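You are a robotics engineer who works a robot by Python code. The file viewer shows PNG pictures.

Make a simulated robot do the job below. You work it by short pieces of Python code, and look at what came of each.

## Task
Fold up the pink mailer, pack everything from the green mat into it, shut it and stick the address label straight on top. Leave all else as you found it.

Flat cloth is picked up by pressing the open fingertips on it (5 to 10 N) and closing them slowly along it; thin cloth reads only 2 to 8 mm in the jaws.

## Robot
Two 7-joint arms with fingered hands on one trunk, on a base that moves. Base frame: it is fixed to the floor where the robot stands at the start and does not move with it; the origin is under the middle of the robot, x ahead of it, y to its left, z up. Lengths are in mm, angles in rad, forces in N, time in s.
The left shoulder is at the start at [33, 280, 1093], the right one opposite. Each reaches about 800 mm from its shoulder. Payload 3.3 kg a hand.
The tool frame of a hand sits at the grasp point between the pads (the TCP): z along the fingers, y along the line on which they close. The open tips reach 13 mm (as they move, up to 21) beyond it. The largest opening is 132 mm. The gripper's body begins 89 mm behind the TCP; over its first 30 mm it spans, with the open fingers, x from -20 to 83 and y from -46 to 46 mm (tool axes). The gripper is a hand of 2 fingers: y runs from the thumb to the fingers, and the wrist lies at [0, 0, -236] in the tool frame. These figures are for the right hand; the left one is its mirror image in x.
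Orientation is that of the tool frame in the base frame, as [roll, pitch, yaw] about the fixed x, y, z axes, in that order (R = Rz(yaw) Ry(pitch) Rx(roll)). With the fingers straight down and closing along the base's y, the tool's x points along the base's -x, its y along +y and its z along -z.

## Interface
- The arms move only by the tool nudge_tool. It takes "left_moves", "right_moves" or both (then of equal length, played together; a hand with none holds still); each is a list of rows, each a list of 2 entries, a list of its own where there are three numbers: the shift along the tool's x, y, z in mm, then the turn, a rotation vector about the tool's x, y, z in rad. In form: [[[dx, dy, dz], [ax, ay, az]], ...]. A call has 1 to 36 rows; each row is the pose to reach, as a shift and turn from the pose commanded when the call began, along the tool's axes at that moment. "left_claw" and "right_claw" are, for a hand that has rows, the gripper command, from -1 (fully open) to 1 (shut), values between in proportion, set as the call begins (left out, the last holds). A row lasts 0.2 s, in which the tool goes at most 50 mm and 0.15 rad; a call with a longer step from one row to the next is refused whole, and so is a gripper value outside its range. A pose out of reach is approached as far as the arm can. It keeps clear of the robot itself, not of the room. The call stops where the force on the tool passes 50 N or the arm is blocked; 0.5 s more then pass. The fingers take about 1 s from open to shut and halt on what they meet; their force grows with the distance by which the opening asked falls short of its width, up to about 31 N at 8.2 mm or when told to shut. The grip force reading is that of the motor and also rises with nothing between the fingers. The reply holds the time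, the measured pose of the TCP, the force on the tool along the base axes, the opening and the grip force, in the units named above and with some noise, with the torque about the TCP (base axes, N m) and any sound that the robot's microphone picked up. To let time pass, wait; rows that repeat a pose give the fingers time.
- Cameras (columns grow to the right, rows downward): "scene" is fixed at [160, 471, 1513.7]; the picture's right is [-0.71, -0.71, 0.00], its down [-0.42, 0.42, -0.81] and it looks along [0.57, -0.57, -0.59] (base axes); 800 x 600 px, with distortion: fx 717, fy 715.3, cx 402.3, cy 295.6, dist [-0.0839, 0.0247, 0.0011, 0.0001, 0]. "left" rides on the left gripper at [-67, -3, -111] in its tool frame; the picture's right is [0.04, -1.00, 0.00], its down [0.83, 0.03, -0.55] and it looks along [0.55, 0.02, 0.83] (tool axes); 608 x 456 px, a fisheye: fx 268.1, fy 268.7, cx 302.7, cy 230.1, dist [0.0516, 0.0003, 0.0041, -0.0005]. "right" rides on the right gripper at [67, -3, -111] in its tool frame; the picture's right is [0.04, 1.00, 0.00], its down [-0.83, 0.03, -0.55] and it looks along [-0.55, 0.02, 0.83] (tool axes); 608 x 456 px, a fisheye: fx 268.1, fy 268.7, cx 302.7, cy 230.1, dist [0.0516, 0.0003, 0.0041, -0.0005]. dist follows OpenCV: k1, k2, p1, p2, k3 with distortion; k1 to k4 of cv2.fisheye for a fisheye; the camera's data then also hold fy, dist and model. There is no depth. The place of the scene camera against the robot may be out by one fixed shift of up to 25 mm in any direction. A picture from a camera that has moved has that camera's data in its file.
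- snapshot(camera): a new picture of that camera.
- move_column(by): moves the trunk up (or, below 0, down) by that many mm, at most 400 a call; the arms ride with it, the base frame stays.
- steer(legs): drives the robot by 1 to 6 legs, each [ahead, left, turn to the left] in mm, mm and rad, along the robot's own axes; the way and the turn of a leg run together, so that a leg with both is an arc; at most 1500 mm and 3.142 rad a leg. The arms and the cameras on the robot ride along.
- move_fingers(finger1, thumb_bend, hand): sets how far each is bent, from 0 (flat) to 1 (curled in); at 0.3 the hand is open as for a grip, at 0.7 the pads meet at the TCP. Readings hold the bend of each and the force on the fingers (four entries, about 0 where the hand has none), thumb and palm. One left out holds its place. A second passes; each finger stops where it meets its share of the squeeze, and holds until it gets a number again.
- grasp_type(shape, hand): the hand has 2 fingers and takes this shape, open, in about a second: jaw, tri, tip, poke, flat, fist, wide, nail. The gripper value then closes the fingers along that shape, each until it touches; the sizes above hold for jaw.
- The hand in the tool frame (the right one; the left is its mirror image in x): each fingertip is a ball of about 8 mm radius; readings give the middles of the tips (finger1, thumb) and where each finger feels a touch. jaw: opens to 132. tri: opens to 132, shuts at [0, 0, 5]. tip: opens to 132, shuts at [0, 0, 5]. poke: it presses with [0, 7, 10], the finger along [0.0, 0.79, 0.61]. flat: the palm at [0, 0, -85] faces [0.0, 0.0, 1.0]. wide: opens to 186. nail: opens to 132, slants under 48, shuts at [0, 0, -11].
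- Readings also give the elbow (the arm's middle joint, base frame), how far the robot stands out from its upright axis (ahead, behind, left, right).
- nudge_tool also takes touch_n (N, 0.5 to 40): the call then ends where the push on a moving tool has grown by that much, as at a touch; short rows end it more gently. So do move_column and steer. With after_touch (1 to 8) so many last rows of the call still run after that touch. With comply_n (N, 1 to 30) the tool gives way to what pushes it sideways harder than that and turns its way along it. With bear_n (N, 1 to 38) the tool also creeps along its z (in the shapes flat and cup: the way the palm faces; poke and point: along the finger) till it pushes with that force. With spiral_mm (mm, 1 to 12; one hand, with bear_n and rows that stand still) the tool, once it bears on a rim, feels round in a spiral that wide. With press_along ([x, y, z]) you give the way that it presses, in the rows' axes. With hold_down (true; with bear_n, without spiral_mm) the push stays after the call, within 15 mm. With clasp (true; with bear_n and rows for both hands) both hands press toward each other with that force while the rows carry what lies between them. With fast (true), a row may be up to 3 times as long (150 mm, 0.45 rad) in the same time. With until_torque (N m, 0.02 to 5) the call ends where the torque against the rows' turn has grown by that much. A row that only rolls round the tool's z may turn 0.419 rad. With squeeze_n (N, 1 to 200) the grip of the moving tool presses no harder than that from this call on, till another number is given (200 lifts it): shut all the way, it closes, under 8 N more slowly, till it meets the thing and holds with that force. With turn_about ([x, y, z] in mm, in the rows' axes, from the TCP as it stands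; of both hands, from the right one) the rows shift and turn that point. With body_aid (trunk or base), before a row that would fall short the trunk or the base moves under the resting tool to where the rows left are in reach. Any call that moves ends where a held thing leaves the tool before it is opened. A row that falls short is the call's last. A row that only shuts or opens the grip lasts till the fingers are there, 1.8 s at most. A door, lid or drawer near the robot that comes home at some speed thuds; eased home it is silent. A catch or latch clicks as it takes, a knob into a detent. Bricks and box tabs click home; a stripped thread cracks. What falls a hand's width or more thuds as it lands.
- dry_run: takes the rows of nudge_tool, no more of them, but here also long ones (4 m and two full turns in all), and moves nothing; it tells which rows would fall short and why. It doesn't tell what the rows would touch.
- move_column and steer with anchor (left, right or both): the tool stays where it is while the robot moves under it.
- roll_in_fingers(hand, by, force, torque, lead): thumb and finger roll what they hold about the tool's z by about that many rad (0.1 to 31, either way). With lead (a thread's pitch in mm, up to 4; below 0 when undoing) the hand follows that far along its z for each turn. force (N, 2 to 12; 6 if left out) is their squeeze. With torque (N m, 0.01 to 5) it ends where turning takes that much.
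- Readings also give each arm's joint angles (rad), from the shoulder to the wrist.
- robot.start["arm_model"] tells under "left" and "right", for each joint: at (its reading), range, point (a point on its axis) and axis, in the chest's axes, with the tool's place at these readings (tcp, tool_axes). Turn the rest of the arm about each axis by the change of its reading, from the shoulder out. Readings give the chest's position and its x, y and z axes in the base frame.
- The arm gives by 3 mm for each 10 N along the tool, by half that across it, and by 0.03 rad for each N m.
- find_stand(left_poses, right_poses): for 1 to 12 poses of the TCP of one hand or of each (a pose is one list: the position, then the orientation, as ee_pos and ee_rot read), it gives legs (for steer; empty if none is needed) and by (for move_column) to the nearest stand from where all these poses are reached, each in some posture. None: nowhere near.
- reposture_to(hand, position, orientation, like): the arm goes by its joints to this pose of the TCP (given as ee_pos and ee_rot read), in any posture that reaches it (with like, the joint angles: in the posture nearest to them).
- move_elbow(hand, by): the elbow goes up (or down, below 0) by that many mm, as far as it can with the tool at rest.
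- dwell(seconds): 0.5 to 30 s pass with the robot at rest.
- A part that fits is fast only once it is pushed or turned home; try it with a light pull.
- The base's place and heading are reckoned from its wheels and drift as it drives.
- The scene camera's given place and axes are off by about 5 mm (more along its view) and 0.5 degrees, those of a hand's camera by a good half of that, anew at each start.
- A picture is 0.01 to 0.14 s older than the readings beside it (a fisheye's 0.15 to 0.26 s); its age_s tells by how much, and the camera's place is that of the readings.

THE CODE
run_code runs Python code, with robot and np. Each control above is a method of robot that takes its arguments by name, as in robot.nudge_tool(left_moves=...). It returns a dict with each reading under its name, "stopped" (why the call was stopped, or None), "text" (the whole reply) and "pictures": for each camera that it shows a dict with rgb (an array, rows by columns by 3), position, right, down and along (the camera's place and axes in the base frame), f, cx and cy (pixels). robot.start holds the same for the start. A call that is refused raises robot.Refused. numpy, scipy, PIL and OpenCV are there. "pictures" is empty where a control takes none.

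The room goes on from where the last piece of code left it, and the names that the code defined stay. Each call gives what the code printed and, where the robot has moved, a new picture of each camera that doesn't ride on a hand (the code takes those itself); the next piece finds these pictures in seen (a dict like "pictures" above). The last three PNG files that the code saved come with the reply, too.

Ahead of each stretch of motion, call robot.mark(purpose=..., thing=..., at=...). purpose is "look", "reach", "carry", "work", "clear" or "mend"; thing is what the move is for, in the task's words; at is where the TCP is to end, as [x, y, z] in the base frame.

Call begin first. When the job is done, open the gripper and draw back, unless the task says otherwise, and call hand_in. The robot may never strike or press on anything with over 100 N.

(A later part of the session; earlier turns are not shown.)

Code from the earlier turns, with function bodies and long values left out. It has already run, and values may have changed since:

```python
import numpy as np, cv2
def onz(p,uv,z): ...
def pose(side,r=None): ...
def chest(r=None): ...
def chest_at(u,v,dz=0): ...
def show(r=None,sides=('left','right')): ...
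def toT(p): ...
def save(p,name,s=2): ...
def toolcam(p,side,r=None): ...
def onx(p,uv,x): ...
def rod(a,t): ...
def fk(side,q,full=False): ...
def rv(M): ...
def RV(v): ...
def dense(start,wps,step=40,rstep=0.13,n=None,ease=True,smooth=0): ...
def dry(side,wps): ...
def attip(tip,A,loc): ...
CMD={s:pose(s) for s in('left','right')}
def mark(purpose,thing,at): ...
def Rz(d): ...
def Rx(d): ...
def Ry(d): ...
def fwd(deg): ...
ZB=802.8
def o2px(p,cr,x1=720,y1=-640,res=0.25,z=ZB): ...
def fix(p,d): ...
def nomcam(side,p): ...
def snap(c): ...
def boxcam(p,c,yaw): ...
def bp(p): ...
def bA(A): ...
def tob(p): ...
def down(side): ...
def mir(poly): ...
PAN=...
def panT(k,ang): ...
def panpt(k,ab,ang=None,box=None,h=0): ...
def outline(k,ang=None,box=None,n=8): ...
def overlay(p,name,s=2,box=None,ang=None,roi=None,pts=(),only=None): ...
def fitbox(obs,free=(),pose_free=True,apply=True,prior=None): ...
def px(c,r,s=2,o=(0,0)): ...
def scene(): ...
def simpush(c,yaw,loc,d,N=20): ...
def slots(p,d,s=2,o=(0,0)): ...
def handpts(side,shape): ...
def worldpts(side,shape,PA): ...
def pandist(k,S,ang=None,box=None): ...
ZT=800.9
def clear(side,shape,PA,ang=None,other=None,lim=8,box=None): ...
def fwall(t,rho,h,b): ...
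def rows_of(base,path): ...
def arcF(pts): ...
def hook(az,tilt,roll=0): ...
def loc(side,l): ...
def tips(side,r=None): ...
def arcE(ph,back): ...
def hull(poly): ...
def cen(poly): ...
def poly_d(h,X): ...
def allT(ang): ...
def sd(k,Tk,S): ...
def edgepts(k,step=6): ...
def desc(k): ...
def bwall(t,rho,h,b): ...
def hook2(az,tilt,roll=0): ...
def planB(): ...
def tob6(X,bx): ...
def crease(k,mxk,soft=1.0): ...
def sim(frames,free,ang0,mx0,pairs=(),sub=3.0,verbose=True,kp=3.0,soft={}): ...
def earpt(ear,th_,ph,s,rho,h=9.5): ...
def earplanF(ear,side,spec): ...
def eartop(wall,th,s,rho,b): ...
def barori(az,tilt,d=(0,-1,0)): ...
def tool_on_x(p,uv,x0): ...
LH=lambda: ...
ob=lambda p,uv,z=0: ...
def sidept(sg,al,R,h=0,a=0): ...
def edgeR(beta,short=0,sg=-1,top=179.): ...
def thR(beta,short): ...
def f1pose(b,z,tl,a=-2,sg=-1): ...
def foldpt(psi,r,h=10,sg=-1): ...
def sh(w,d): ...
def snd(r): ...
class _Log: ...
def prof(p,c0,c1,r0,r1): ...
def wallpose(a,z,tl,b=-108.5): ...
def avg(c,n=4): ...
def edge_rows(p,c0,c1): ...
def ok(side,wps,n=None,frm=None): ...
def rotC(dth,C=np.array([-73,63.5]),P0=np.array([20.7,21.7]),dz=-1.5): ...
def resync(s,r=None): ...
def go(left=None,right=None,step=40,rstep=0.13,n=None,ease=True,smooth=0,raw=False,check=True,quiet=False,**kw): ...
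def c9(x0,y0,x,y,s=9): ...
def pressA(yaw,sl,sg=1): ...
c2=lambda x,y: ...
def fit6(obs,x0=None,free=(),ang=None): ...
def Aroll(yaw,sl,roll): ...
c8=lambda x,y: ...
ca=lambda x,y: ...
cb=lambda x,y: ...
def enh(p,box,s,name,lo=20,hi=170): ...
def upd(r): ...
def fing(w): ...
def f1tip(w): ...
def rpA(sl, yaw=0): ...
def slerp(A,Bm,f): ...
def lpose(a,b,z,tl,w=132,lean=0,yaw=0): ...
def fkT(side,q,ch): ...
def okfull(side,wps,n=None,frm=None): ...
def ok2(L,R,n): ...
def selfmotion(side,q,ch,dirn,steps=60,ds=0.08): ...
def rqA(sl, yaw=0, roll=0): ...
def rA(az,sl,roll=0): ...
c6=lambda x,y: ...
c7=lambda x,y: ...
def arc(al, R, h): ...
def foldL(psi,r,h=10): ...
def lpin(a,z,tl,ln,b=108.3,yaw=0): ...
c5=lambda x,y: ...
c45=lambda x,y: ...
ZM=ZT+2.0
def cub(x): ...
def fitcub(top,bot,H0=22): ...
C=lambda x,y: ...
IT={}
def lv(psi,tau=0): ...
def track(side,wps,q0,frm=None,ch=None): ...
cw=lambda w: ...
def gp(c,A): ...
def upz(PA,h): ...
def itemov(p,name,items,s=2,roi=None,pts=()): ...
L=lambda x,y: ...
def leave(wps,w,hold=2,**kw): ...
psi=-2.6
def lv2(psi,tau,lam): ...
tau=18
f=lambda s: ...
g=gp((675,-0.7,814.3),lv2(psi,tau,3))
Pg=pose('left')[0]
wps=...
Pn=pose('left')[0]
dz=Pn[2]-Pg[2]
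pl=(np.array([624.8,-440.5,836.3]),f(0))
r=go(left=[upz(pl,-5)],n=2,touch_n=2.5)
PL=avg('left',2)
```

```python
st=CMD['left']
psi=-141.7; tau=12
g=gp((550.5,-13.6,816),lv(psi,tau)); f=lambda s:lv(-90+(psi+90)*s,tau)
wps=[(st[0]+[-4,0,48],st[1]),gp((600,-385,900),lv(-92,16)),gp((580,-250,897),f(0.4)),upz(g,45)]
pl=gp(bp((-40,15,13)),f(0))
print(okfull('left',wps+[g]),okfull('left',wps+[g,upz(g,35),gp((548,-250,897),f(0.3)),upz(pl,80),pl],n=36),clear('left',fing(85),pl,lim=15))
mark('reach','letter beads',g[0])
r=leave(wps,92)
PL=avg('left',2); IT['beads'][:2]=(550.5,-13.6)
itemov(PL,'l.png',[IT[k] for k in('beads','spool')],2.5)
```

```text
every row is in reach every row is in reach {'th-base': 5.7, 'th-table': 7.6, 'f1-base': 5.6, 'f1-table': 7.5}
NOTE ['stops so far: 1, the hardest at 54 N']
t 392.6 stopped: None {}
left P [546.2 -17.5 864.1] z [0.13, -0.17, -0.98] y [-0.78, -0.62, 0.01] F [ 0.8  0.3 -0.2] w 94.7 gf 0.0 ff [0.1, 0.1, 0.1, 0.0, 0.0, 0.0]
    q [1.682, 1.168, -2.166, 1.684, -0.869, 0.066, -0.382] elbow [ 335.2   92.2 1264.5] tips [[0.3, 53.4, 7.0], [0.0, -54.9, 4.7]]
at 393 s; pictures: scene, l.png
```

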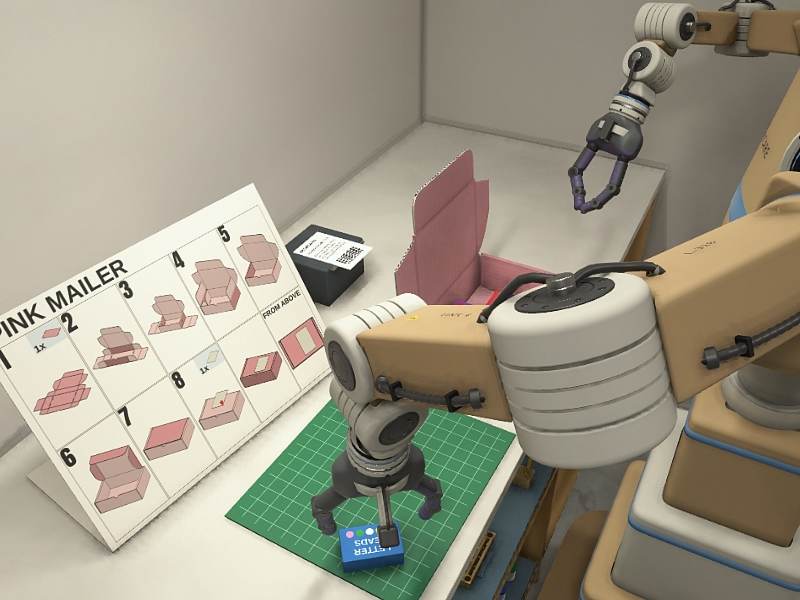

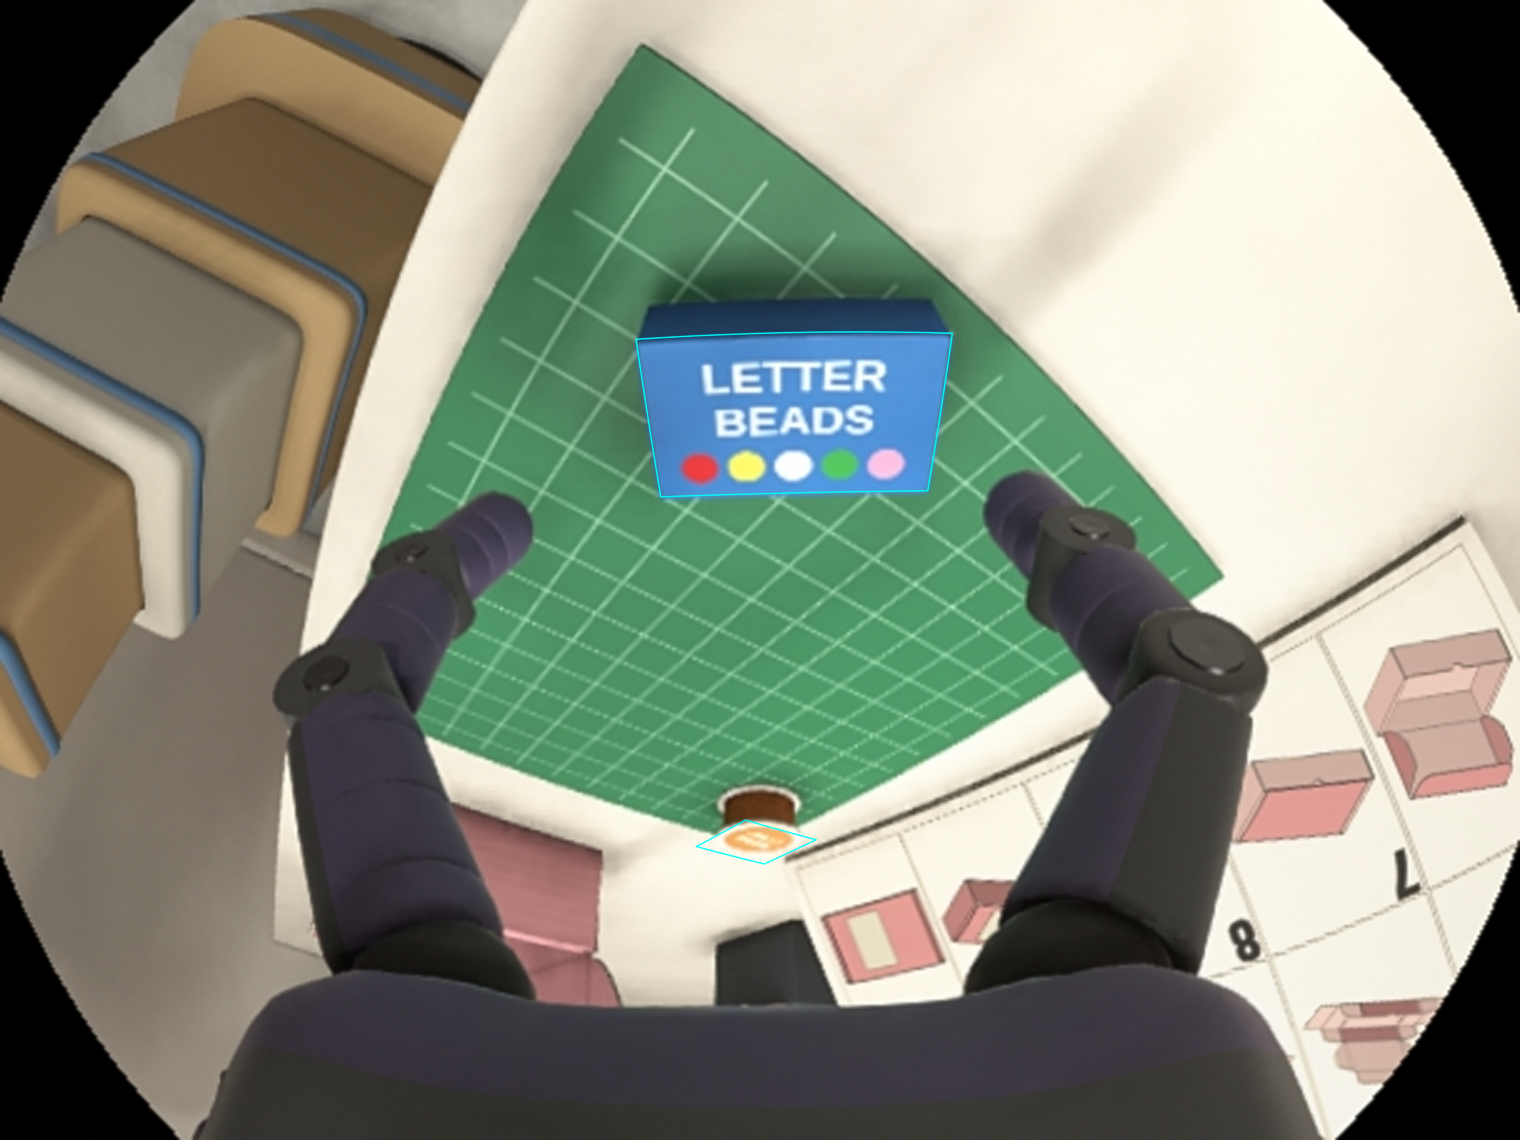

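```python
resync('left')
g=gp((550.5,-13.6,816.5),lv(psi,tau))
r=go(left=[g],n=3,quiet=True)
r=go(left=[g],n=1,left_claw=1,squeeze_n=12)
Pg=pose('left')[0]
assert 60<r['left_grip_width']<74
pl=gp(bp((-40,12,13.5)),f(0))
mark('carry','letter beads',pl[0])
wps=[upz(g,35),gp((549,-110,882),f(0.72)),gp((546,-260,899),f(0.25)),gp((544,-395,901),f(0.0)),upz(pl,72)]
for p in dense(g,wps,40,0.13,None,True,1): 
    c=clear('left',fing(70),p,lim=14)
    if c: print(np.round(p[0]),c)
r=go(left=wps,smooth=1)
PL=avg('left',2); save(PL,'l.png',2.5)
```

```text
NOTE ['stops so far: 1, the hardest at 54 N']
NOTE ['stops so far: 1, the hardest at 54 N']
t 395.5 stopped: None {}
left P [552.2  -9.6 823.9] z [0.13, -0.17, -0.98] y [-0.79, -0.62, -0.0] F [ 0.6  0.  -0.6] w 64.0 gf 12.5 ff [10.7, 0.1, 0.0, 0.0, 10.7, 0.0]
    q [1.543, 1.101, -2.175, 1.546, -0.737, 0.086, -0.44] elbow [ 350.5   79.8 1244.6] tips [[0.2, 38.1, 5.4], [0.1, -42.7, 4.8]]
NOTE ['stops so far: 1, the hardest at 54 N']
t 398.6 stopped: None {}
left P [ 543.  -445.1  895. ] z [0.21, -0.01, -0.98] y [-0.01, -1.0, 0.0] F [ 1.2  0.5 -0.1] w 63.7 gf 12.2 ff [11.3, 0.1, 0.0, 0.0, 11.4, 0.1]
    q [1.62, -0.201, -1.913, 1.478, -1.248, -0.143, 1.686] elbow [ 479.3 -254.4 1267.2] tips [[0.2, 38.1, 5.4], [0.1, -42.7, 4.8]]
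at 399 s; pictures: scene, l.png
```

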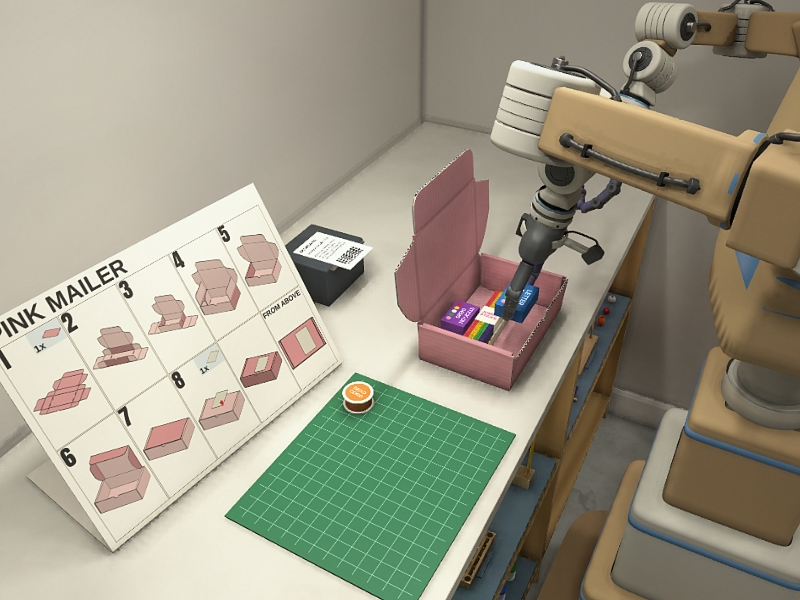

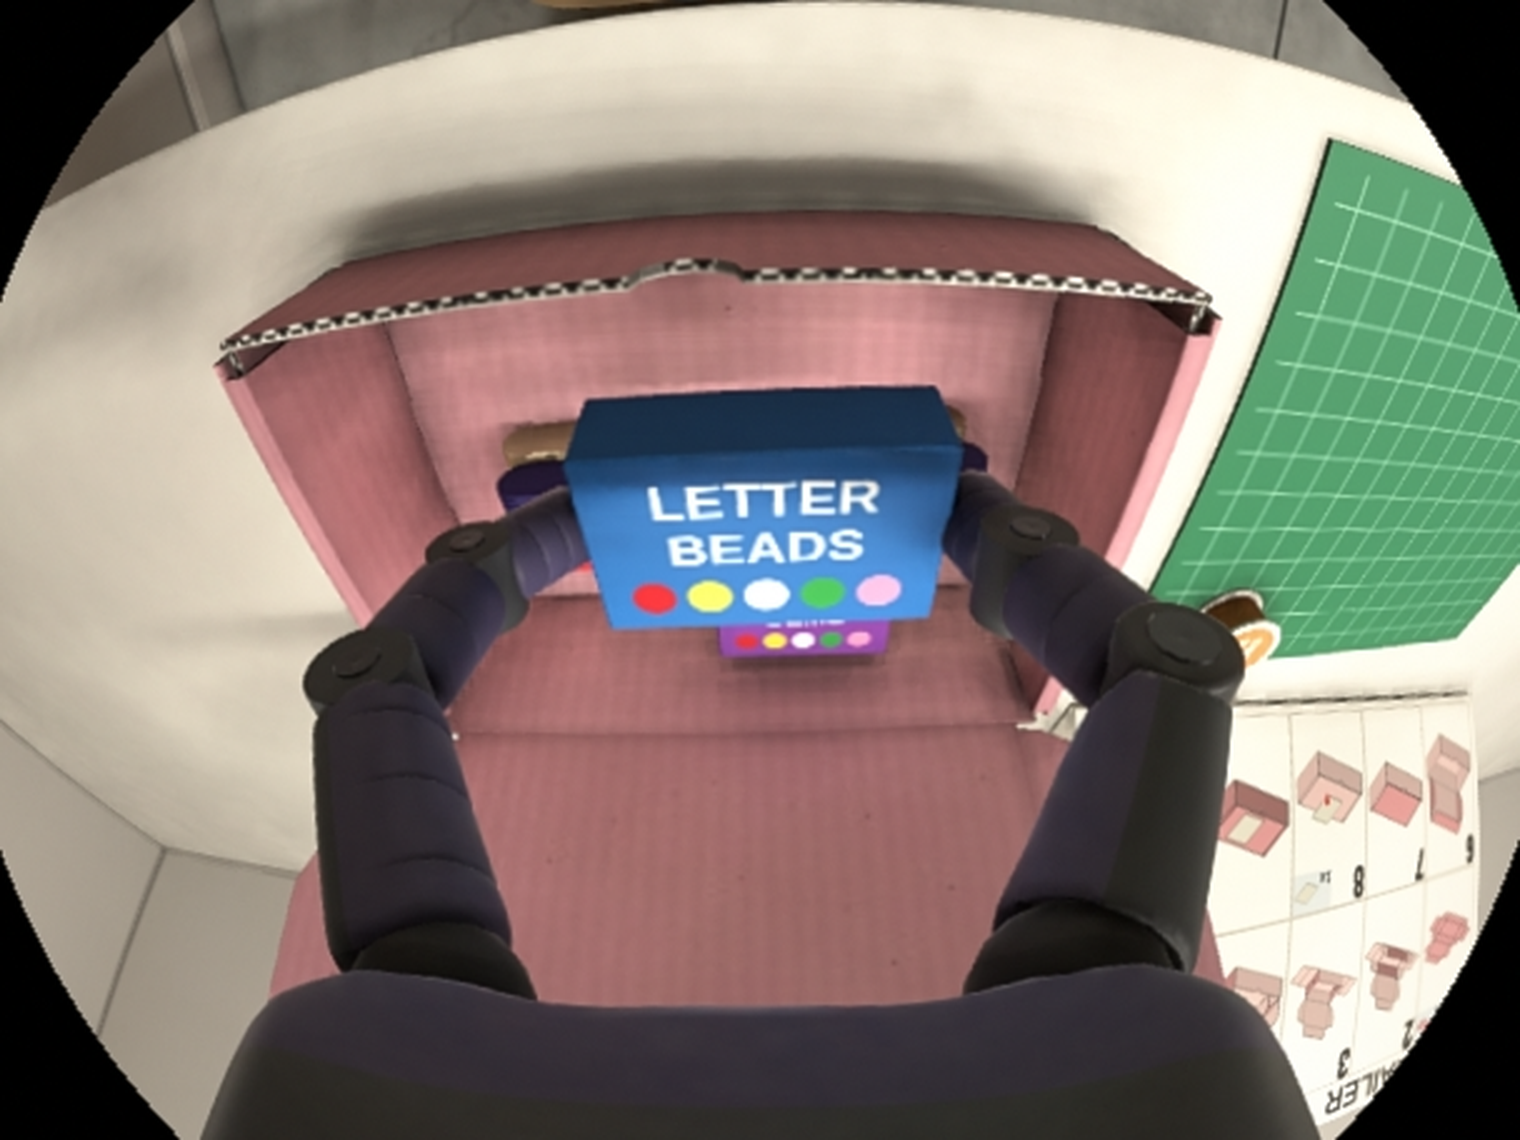

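```python
PLf=PL
Pn=pose('left')[0]; dz=Pn[2]-Pg[2]
for h in(20,22): print('beads top',np.round([np.ravel(onz(PL,L(*p),ZM+h+dz)) for p in[(566,461),(963,443),(930,618),(611,629)]],1).tolist())
print('bot',np.round([np.ravel(onz(PL,L(*p),ZM+dz)) for p in[(587,400),(935,386)]],1).tolist())
print('front wall bottom',np.round([np.ravel(onz(PL,L(*p),ZT)) for p in[(352,262),(720,212),(1097,226)]],1).tolist())
print('front top',np.round([np.ravel(onz(PL,L(*p),ZB+64.5)) for p in[(222,347),(760,276),(1211,300)]],1).tolist())
print('plain near bottom',np.round([np.ravel(onz(PL,L(*p),ZB)) for p in[(545,423),(570,421)]],1).tolist())
```

```text
beads top [[524.2, -477.8, 894.0], [523.7, -408.6, 894.0], [569.8, -408.3, 894.0], [569.8, -478.9, 894.0]]
beads top [[522.8, -477.1, 896.0], [522.3, -409.3, 896.0], [567.5, -409.0, 896.0], [567.5, -478.1, 896.0]]
bot [[523.8, -477.8, 874.0], [523.9, -409.3, 874.0]]
front wall bottom [[507.6, -566.3, 800.9], [508.3, -453.2, 800.9], [510.2, -344.5, 800.9]]
front top [[501.8, -564.5, 867.3], [503.2, -442.7, 867.3], [504.6, -348.4, 867.3]]
plain near bottom [[572.0, -516.5, 802.8], [572.1, -507.7, 802.8]]
at 399 s; pictures: none, as the robot has not moved
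```

```python
resync('left')
pl=(np.array([540.6,-445,822.8]),f(0))
r=go(left=[(pl[0]+[0,0,50],pl[1]),upz(pl,7)],n=4,quiet=True)
r=go(left=[upz(pl,-5)],n=2,touch_n=2.5)
PL=avg('left',2); save(PL,'l.png',2)
```

```text
NOTE ['stops so far: 1, the hardest at 54 N']
NOTE ['stops so far: 1, the hardest at 54 N', "stopped in row 2 (left hand): the force on the tool changed by as much as was asked; the commanded pose now lies on the row's line, as far along as the tool got"]
t 401.6 stopped: stopped in row 2 (left hand): the force on the tool changed by as much as was asked; the commanded pose now lies on the row's line, as far along as the tool got {}
left P [ 539.9 -439.8  823.7] z [0.21, 0.0, -0.98] y [-0.0, -1.0, -0.0] F [ 0.7 -0.3  0.7] w 63.4 gf 11.9 ff [12.0, 0.0, 0.1, 0.0, 11.7, 0.0]
    q [1.447, -0.229, -2.032, 1.342, -1.131, -0.253, 1.604] elbow [ 471.  -263.4 1212.3] tips [[0.2, 38.1, 5.4], [0.2, -42.3, 5.7]]
at 402 s; pictures: scene, l.png
```

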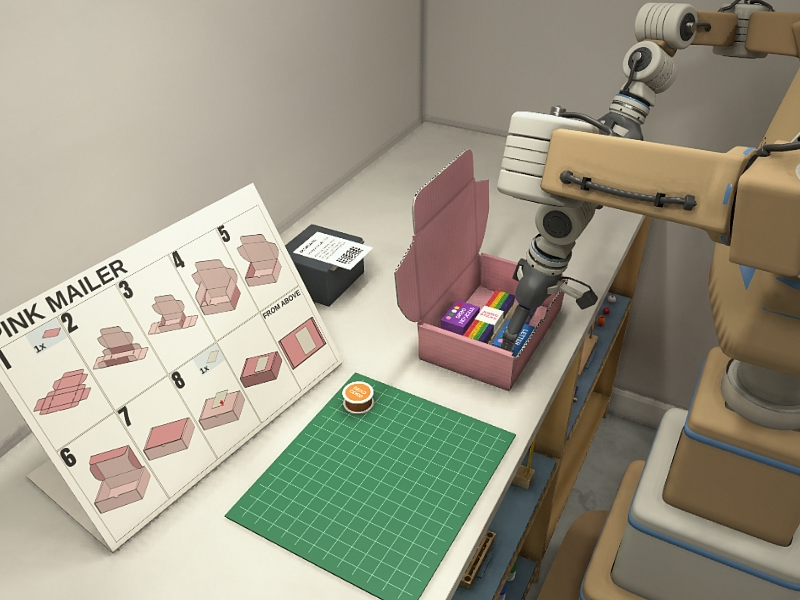

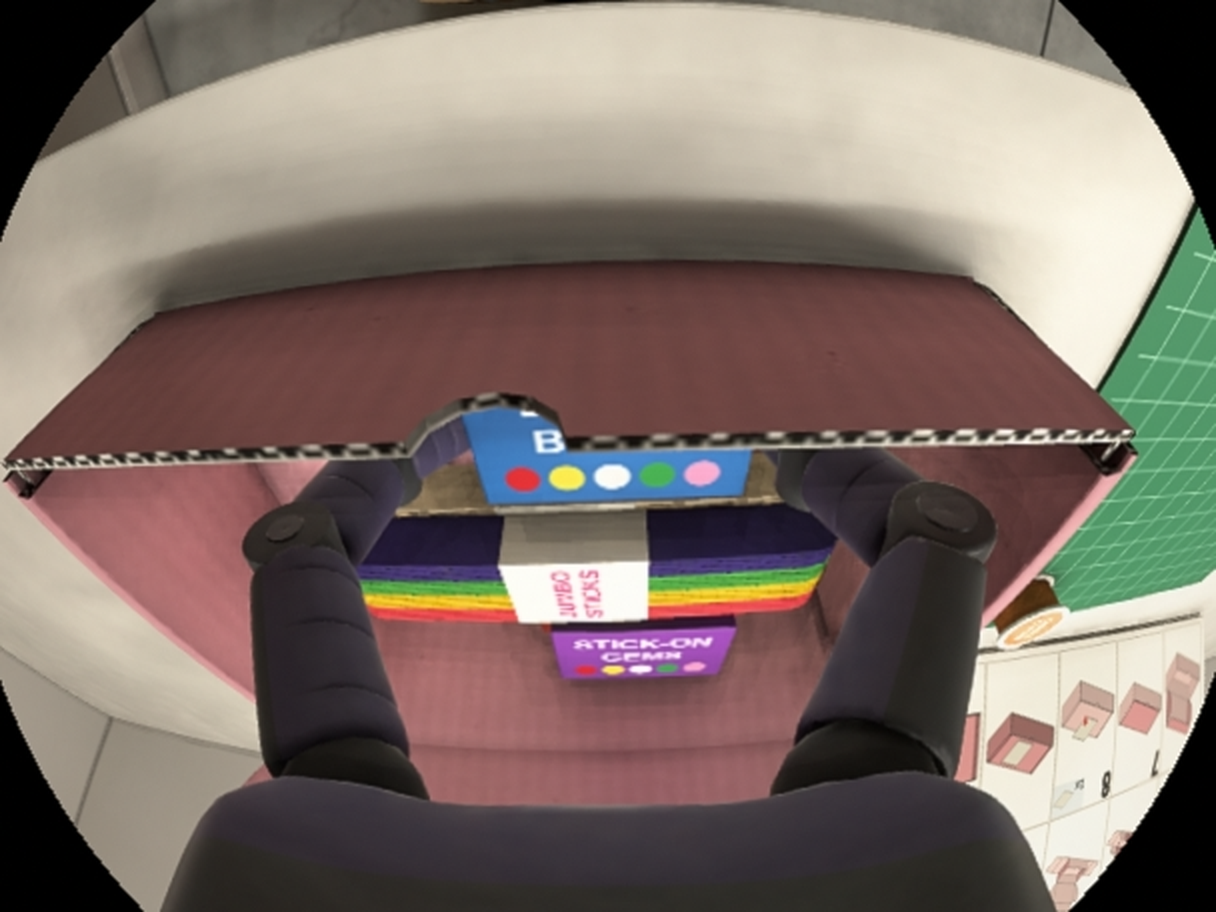

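```python
st=CMD['left']
psi=-100; tau=12
g=gp((687.5,-215,816),lv(psi,tau))
wps=[(st[0]+[0,0,62],st[1]),gp((555,-385,900),lv(-91,12)),gp((605,-270,895),lv(-96,12)),gp((660,-218,875),lv(psi,12)),upz(g,45)]
print(okfull('left',wps+[g]))
for p in [st]+dense(st,wps,40,0.13,None,True,1)+[g]: 
    c=clear('left',fing(82),p,lim=22)
    if c: print(np.round(p[0]),c)
```

```text
every row is in reach
[ 540. -440.  824.] {'th-base': 8.7, 'th-front': 13.6, 'th-table': 10.6, 'f1-base': 8.6, 'f1-front': 13.6, 'f1-table': 10.5}
[ 540. -440.  848.] {'th-front': 19.8, 'f1-front': 19.7}
[ 549. -405.  896.] {'th-feL': 20.0, 'th-outL': 17.2, 'th-topL': 14.5, 'th-inL': 15.3}
[ 593. -297.  901.] {'f1-outL': 19.7, 'f1-topL': 18.6, 'f1-inL': 20.0}
[ 686. -215.  821.] {'th-table': 7.8, 'f1-table': 7.7}
at 402 s; pictures: scene
```

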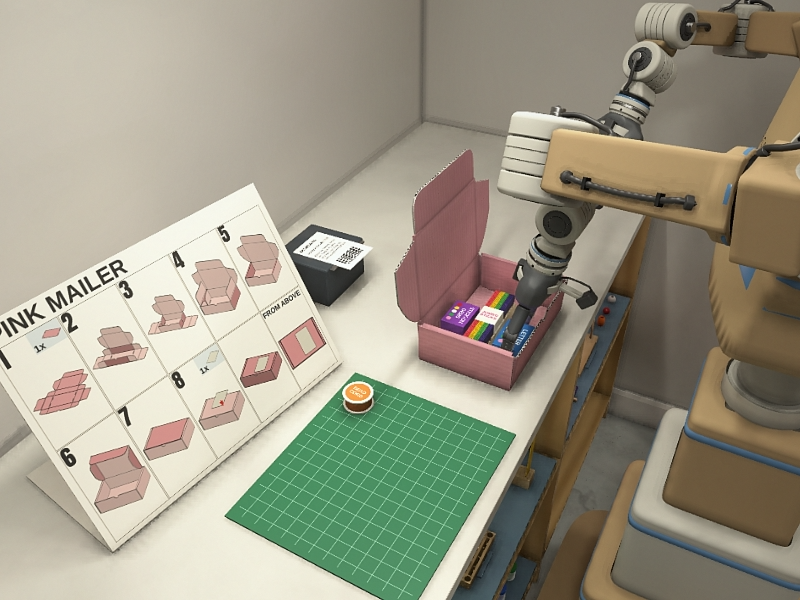

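```python
mark('reach','bead cord spool',g[0])
r=leave(wps,82)
PL=avg('left',2); IT['spool']=np.array([687.5,-215,-10,44,44,24.])
itemov(PL,'l.png',[IT['spool']],2.5)
```

```text
NOTE ['stops so far: 1, the hardest at 54 N']
t 405.2 stopped: None {}
left P [ 685.7 -212.   866.3] z [0.2, -0.03, -0.98] y [-0.17, -0.99, -0.01] F [ 0.6  0.2 -0.2] w 81.2 gf 0.1 ff [0.0, 0.0, 0.1, 0.1, 0.0, 0.0]
    q [1.6, 0.367, -2.079, 1.25, -0.948, 0.019, 0.77] elbow [ 477.1  -90.2 1252.6] tips [[-0.1, 48.8, 4.9], [0.8, -49.8, 4.6]]
at 405 s; pictures: scene, l.png
```

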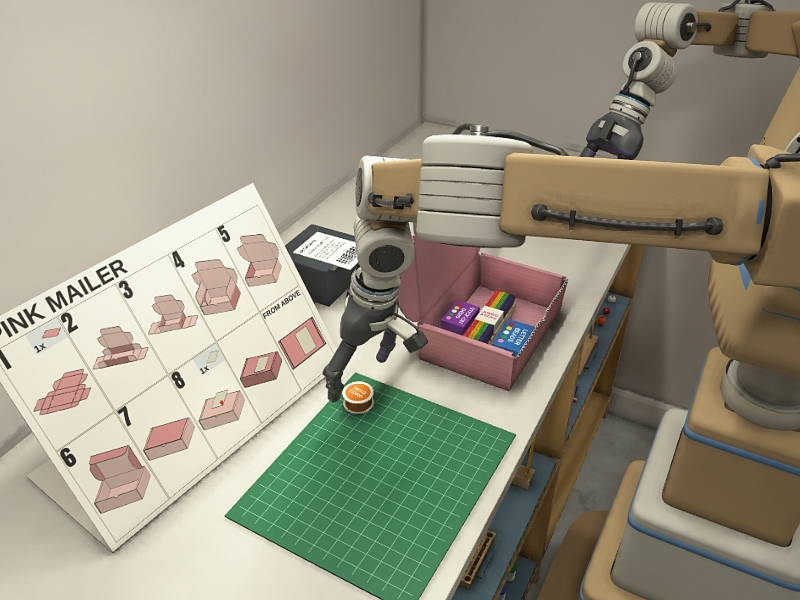

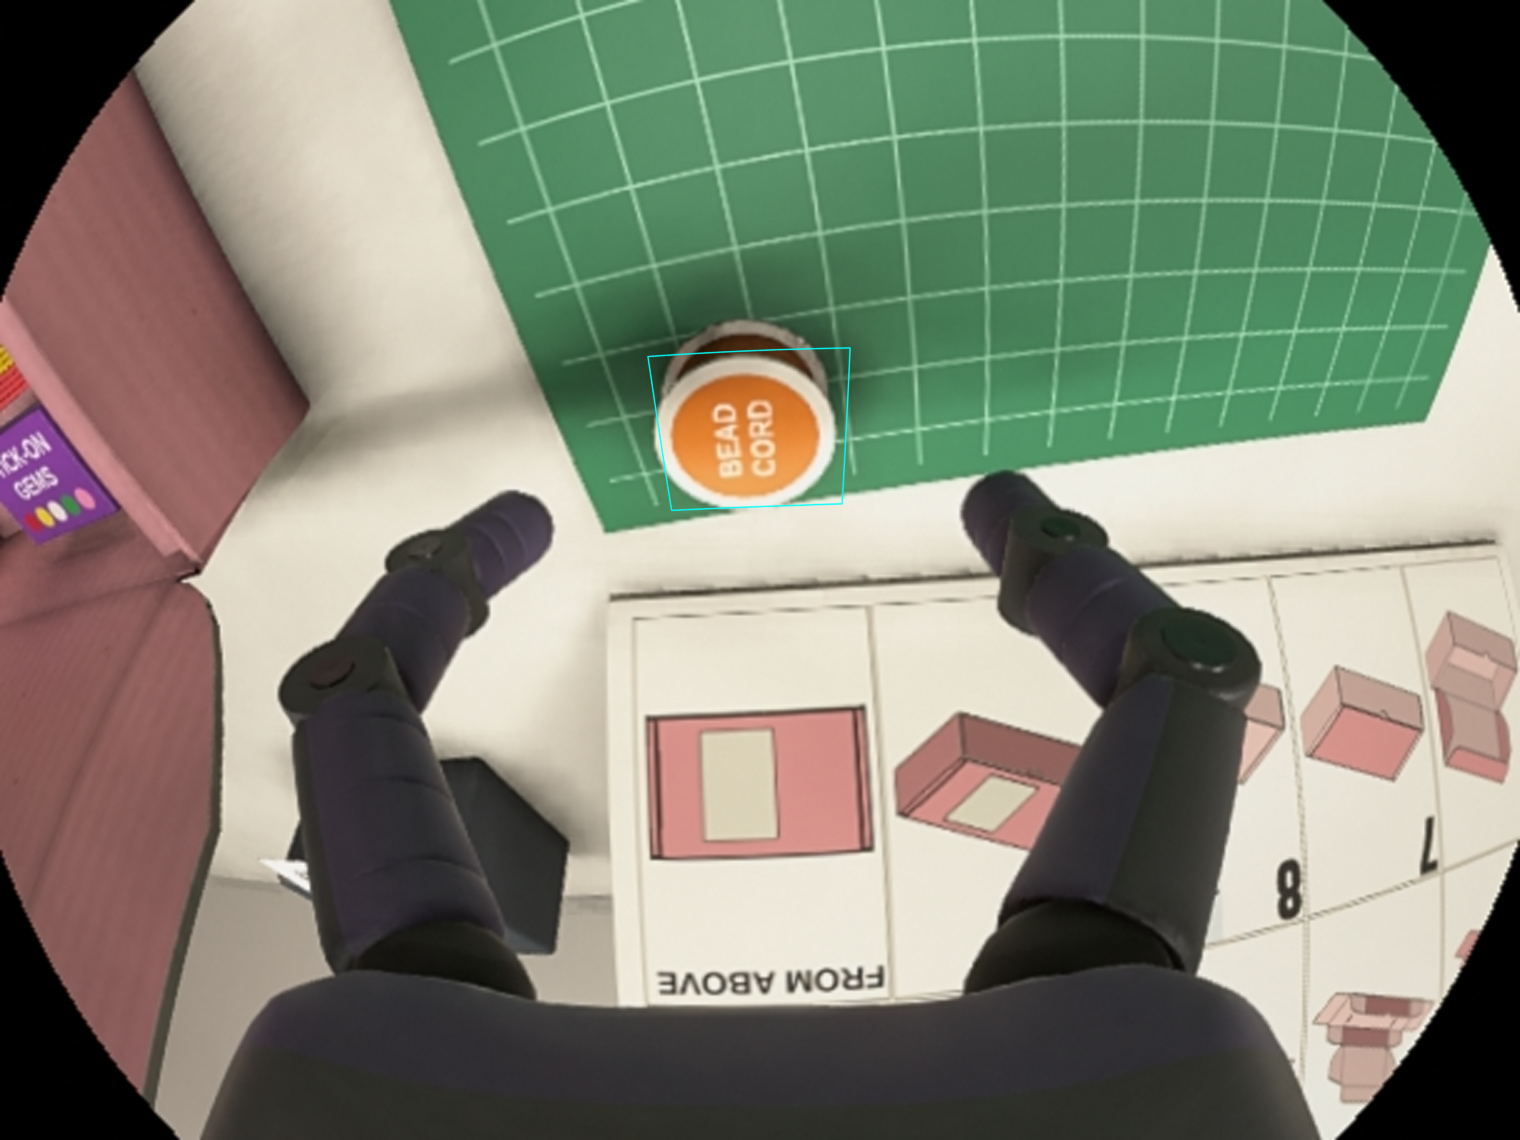

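```python
PLs=PL
resync('left')
g=gp((687.8,-216,816),lv(psi,tau))
r=go(left=[g],n=3,quiet=True,left_claw=cw(62))
r=go(left=[g],n=1,left_claw=1,squeeze_n=12)
Pg=pose('left')[0]
PL=snap('left'); save(PL,'l0.png',2)
assert 25<r['left_grip_width']<46
pl=gp((544.5,-439,ZB+21+13.5),lv(-90,tau))
mark('carry','bead cord spool',pl[0])
wps=[upz(g,35),gp((655,-220,880),lv(psi,12)),gp((600,-275,898),lv(-96,12)),gp((553,-385,902),lv(-91,12)),upz(pl,45)]
r=go(left=wps,smooth=1)
PL=avg('left',2); save(PL,'l.png',2.5)
```

```text
NOTE ['stops so far: 1, the hardest at 54 N']
NOTE ['stops so far: 1, the hardest at 54 N']
t 407.4 stopped: None {}
left P [ 686.8 -218.1  821. ] z [0.2, -0.03, -0.98] y [-0.17, -0.99, -0.0] F [ 1.1 -0.5  0.4] w 40.1 gf 12.0 ff [7.5, 0.1, 0.0, 0.0, 7.5, 0.1]
    q [1.484, 0.312, -2.096, 1.122, -0.864, 0.002, 0.724] elbow [ 477.  -103.5 1222.4] tips [[-0.4, 26.1, 5.0], [-0.3, -27.7, 3.6]]
NOTE ['stops so far: 1, the hardest at 54 N']
t 409.8 stopped: None {}
left P [ 544.2 -443.   884.7] z [0.2, -0.0, -0.98] y [-0.0, -1.0, 0.0] F [-2.1 -1.   0.5] w 40.0 gf 11.8 ff [10.5, 0.1, 0.1, 0.0, 10.4, 0.1]
    q [1.571, -0.188, -1.894, 1.456, -1.264, -0.185, 1.66] elbow [ 476.9 -251.7 1250.7] tips [[-0.4, 26.1, 5.0], [-0.3, -27.7, 3.6]]
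at 410 s; pictures: scene, l0.png, l.png
```

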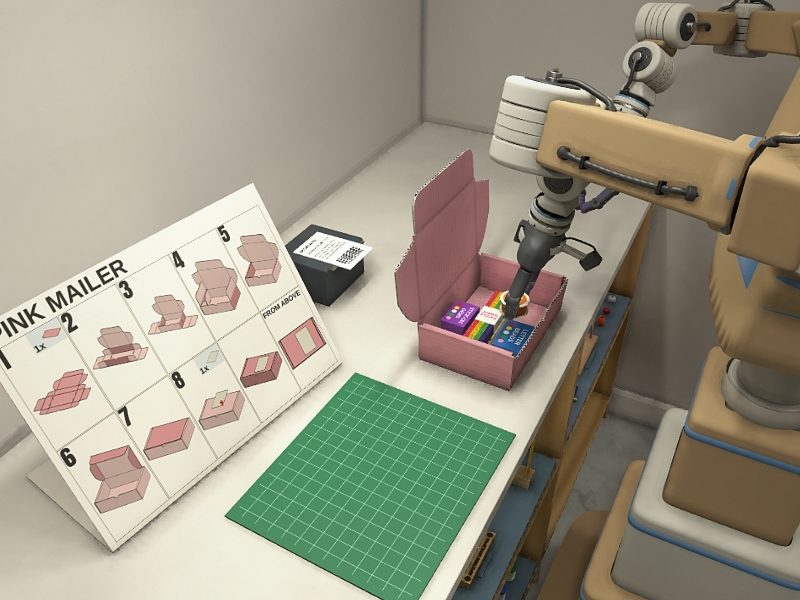

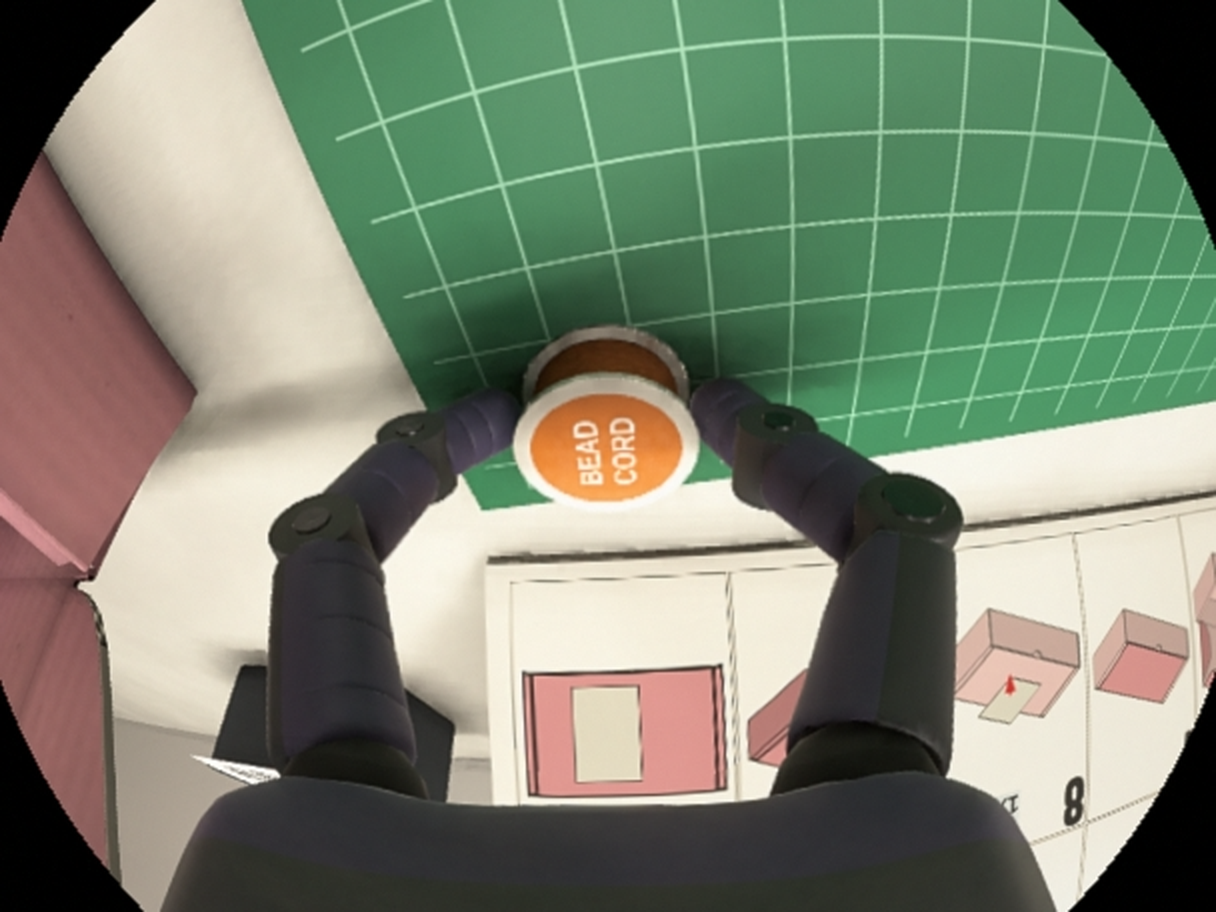

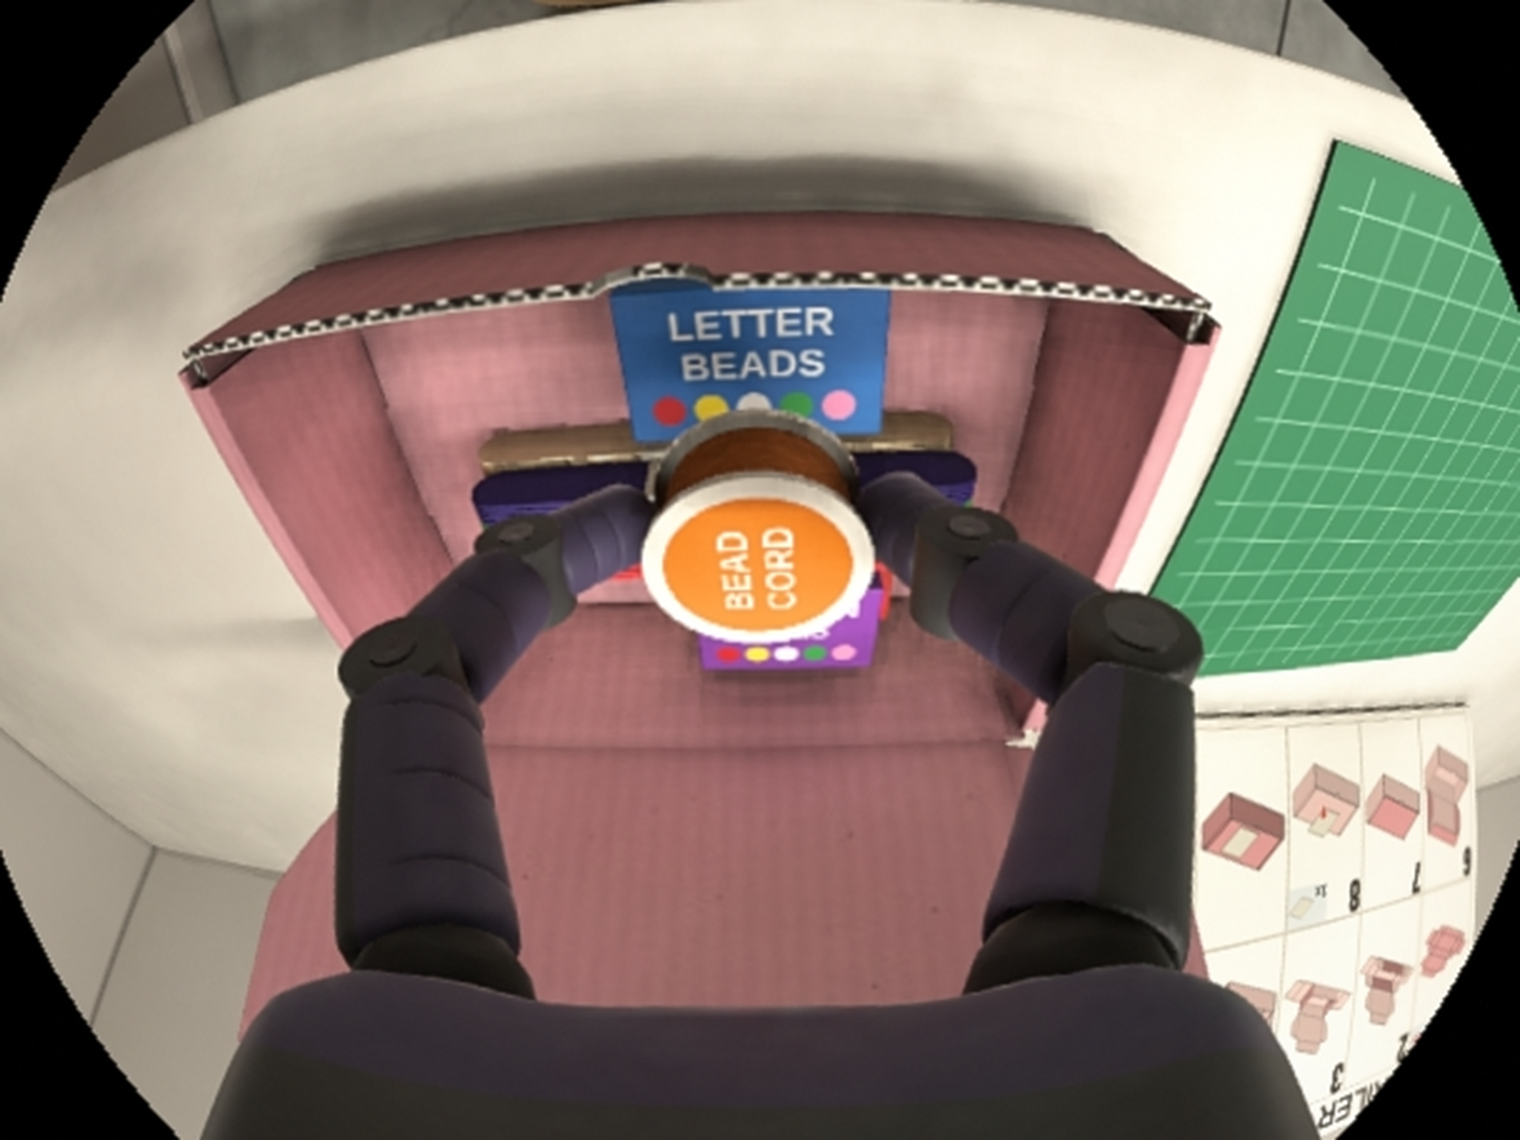

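```python
Pn=pose('left')[0]; dz=Pn[2]-Pg[2]
print('spool',np.ravel(onz(PL,L(759,563),ZM+24+dz)),'beads far',np.round([np.ravel(onz(PL,L(*p),ZB+21)) for p in[(634,441),(880,432)]],1).tolist())
resync('left')
pl=(np.array([544.3,-442,841.3]),lv(-90,tau))
r=go(left=[upz(pl,7)],n=3,quiet=True)
r=go(left=[upz(pl,-5)],n=2,touch_n=2.5)
PL=avg('left',2); save(PL,'l.png',2)
```

```text
spool [ 544.7 -444.8  890.6] beads far [[561.5, -479.6, 823.8], [561.5, -411.8, 823.8]]
NOTE ['stops so far: 1, the hardest at 54 N']
NOTE ['stops so far: 1, the hardest at 54 N', "stopped in row 2 (left hand): the force on the tool changed by as much as was asked; the commanded pose now lies on the row's line, as far along as the tool got"]
t 412.3 stopped: stopped in row 2 (left hand): the force on the tool changed by as much as was asked; the commanded pose now lies on the row's line, as far along as the tool got {}
left P [ 545.9 -439.4  841.4] z [0.21, 0.0, -0.98] y [-0.0, -1.0, -0.0] F [-0.2  0.2  1.1] w 39.9 gf 11.8 ff [11.3, 0.1, 0.0, 0.0, 10.9, 0.0]
    q [1.492, -0.213, -1.993, 1.379, -1.168, -0.229, 1.618] elbow [ 471.9 -257.5 1225.4] tips [[-0.9, 25.7, 3.7], [-0.3, -27.7, 3.6]]
at 412 s; pictures: scene, l.png
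```

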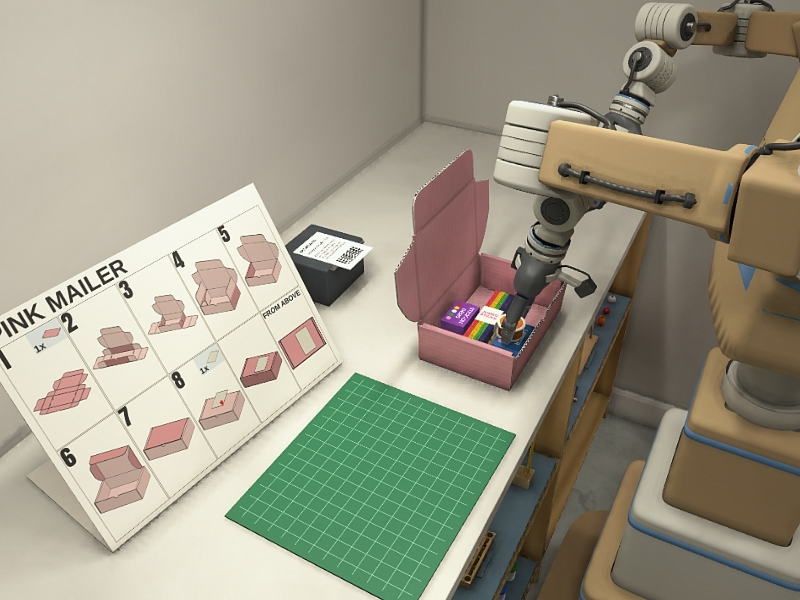

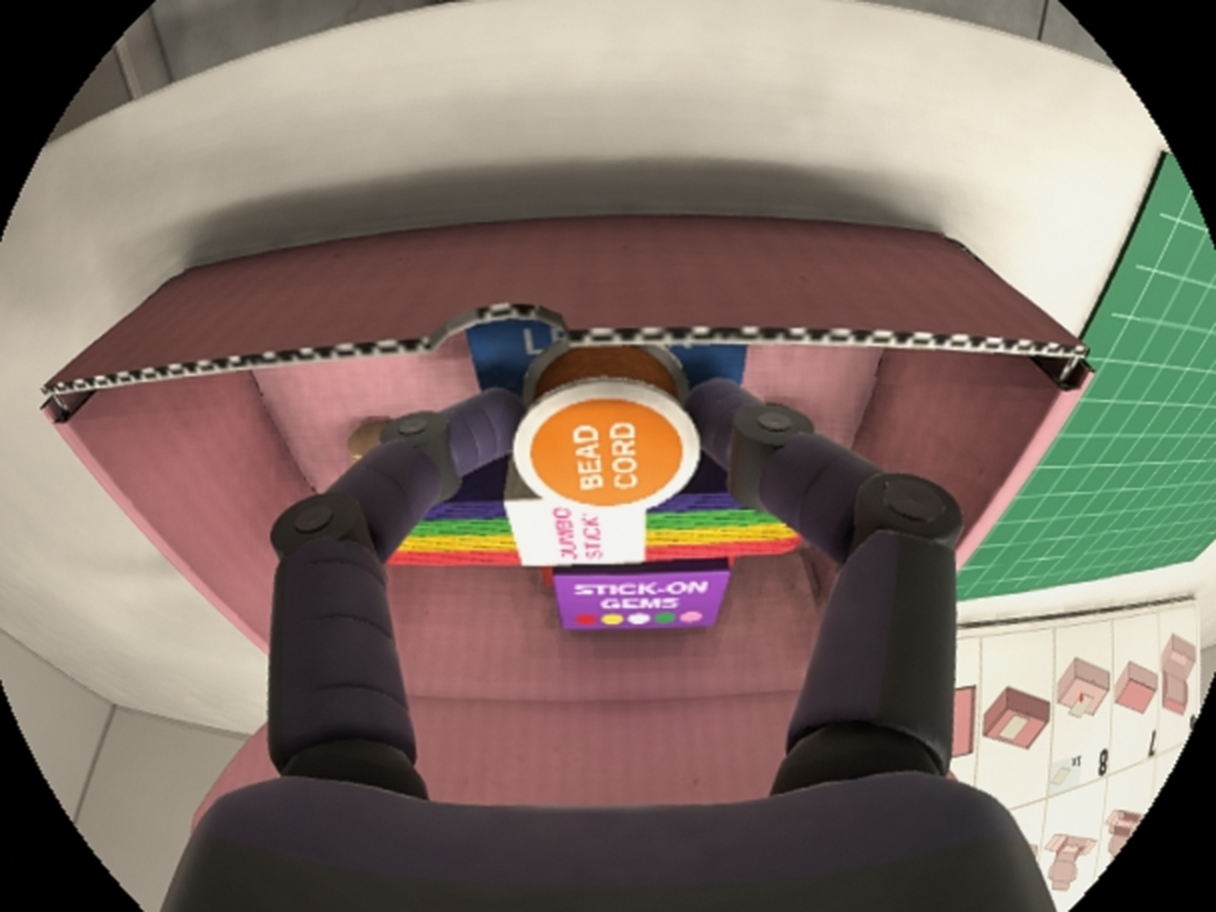

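```python
for k in('back','lid','tuck','dustL','dustR','front'): print(k,PAN[k])
PLz=avg('left',3); PRz=avg('right',3); PSz=scene()
overlay(PRz,'r.png',2.5,only=['back','lid','tuck','dustL','dustR','topR','topL','front'])
overlay(PSz,'s.png',5,only=['back','lid','tuck','dustL','dustR','topR','topL','front'],roi=(370,130,600,400))
```

```text
back ('base', ((73.5, 0), (0, -1)), [(73.5, -109), (138.5, -109), (138.5, 109), (73.5, 109)])
lid ('back', ((138.5, 0), (0, -1)), [(138.5, -102), (281.5, -102), (281.5, 102), (138.5, 102)])
tuck ('lid', ((281.5, 0), (0, -1)), [(281.5, -96), (325, -96), (337, -90), (342, -78), (342, 78), (337, 90), (325, 96), (281.5, 96)])
dustL ('lid', ((0, 102), (1, 0)), [(140, 102), (146, 118), (158, 132), (178, 146), (200, 157), (256, 157), (274, 102)])
dustR ('lid', ((0, -102), (-1, 0)), [(140, -102), (146, -118), (158, -132), (178, -146), (200, -157), (256, -157), (274, -102)])
front ('base', ((-73.5, 0), (0, 1)), [(-73.5, -109), (-138, -109), (-138, -11), (-130, -8), (-127, 0), (-130, 8), (-138, 11), (-138, 109), (-73.5, 109)])
at 412 s; pictures: r.png, s.png
```

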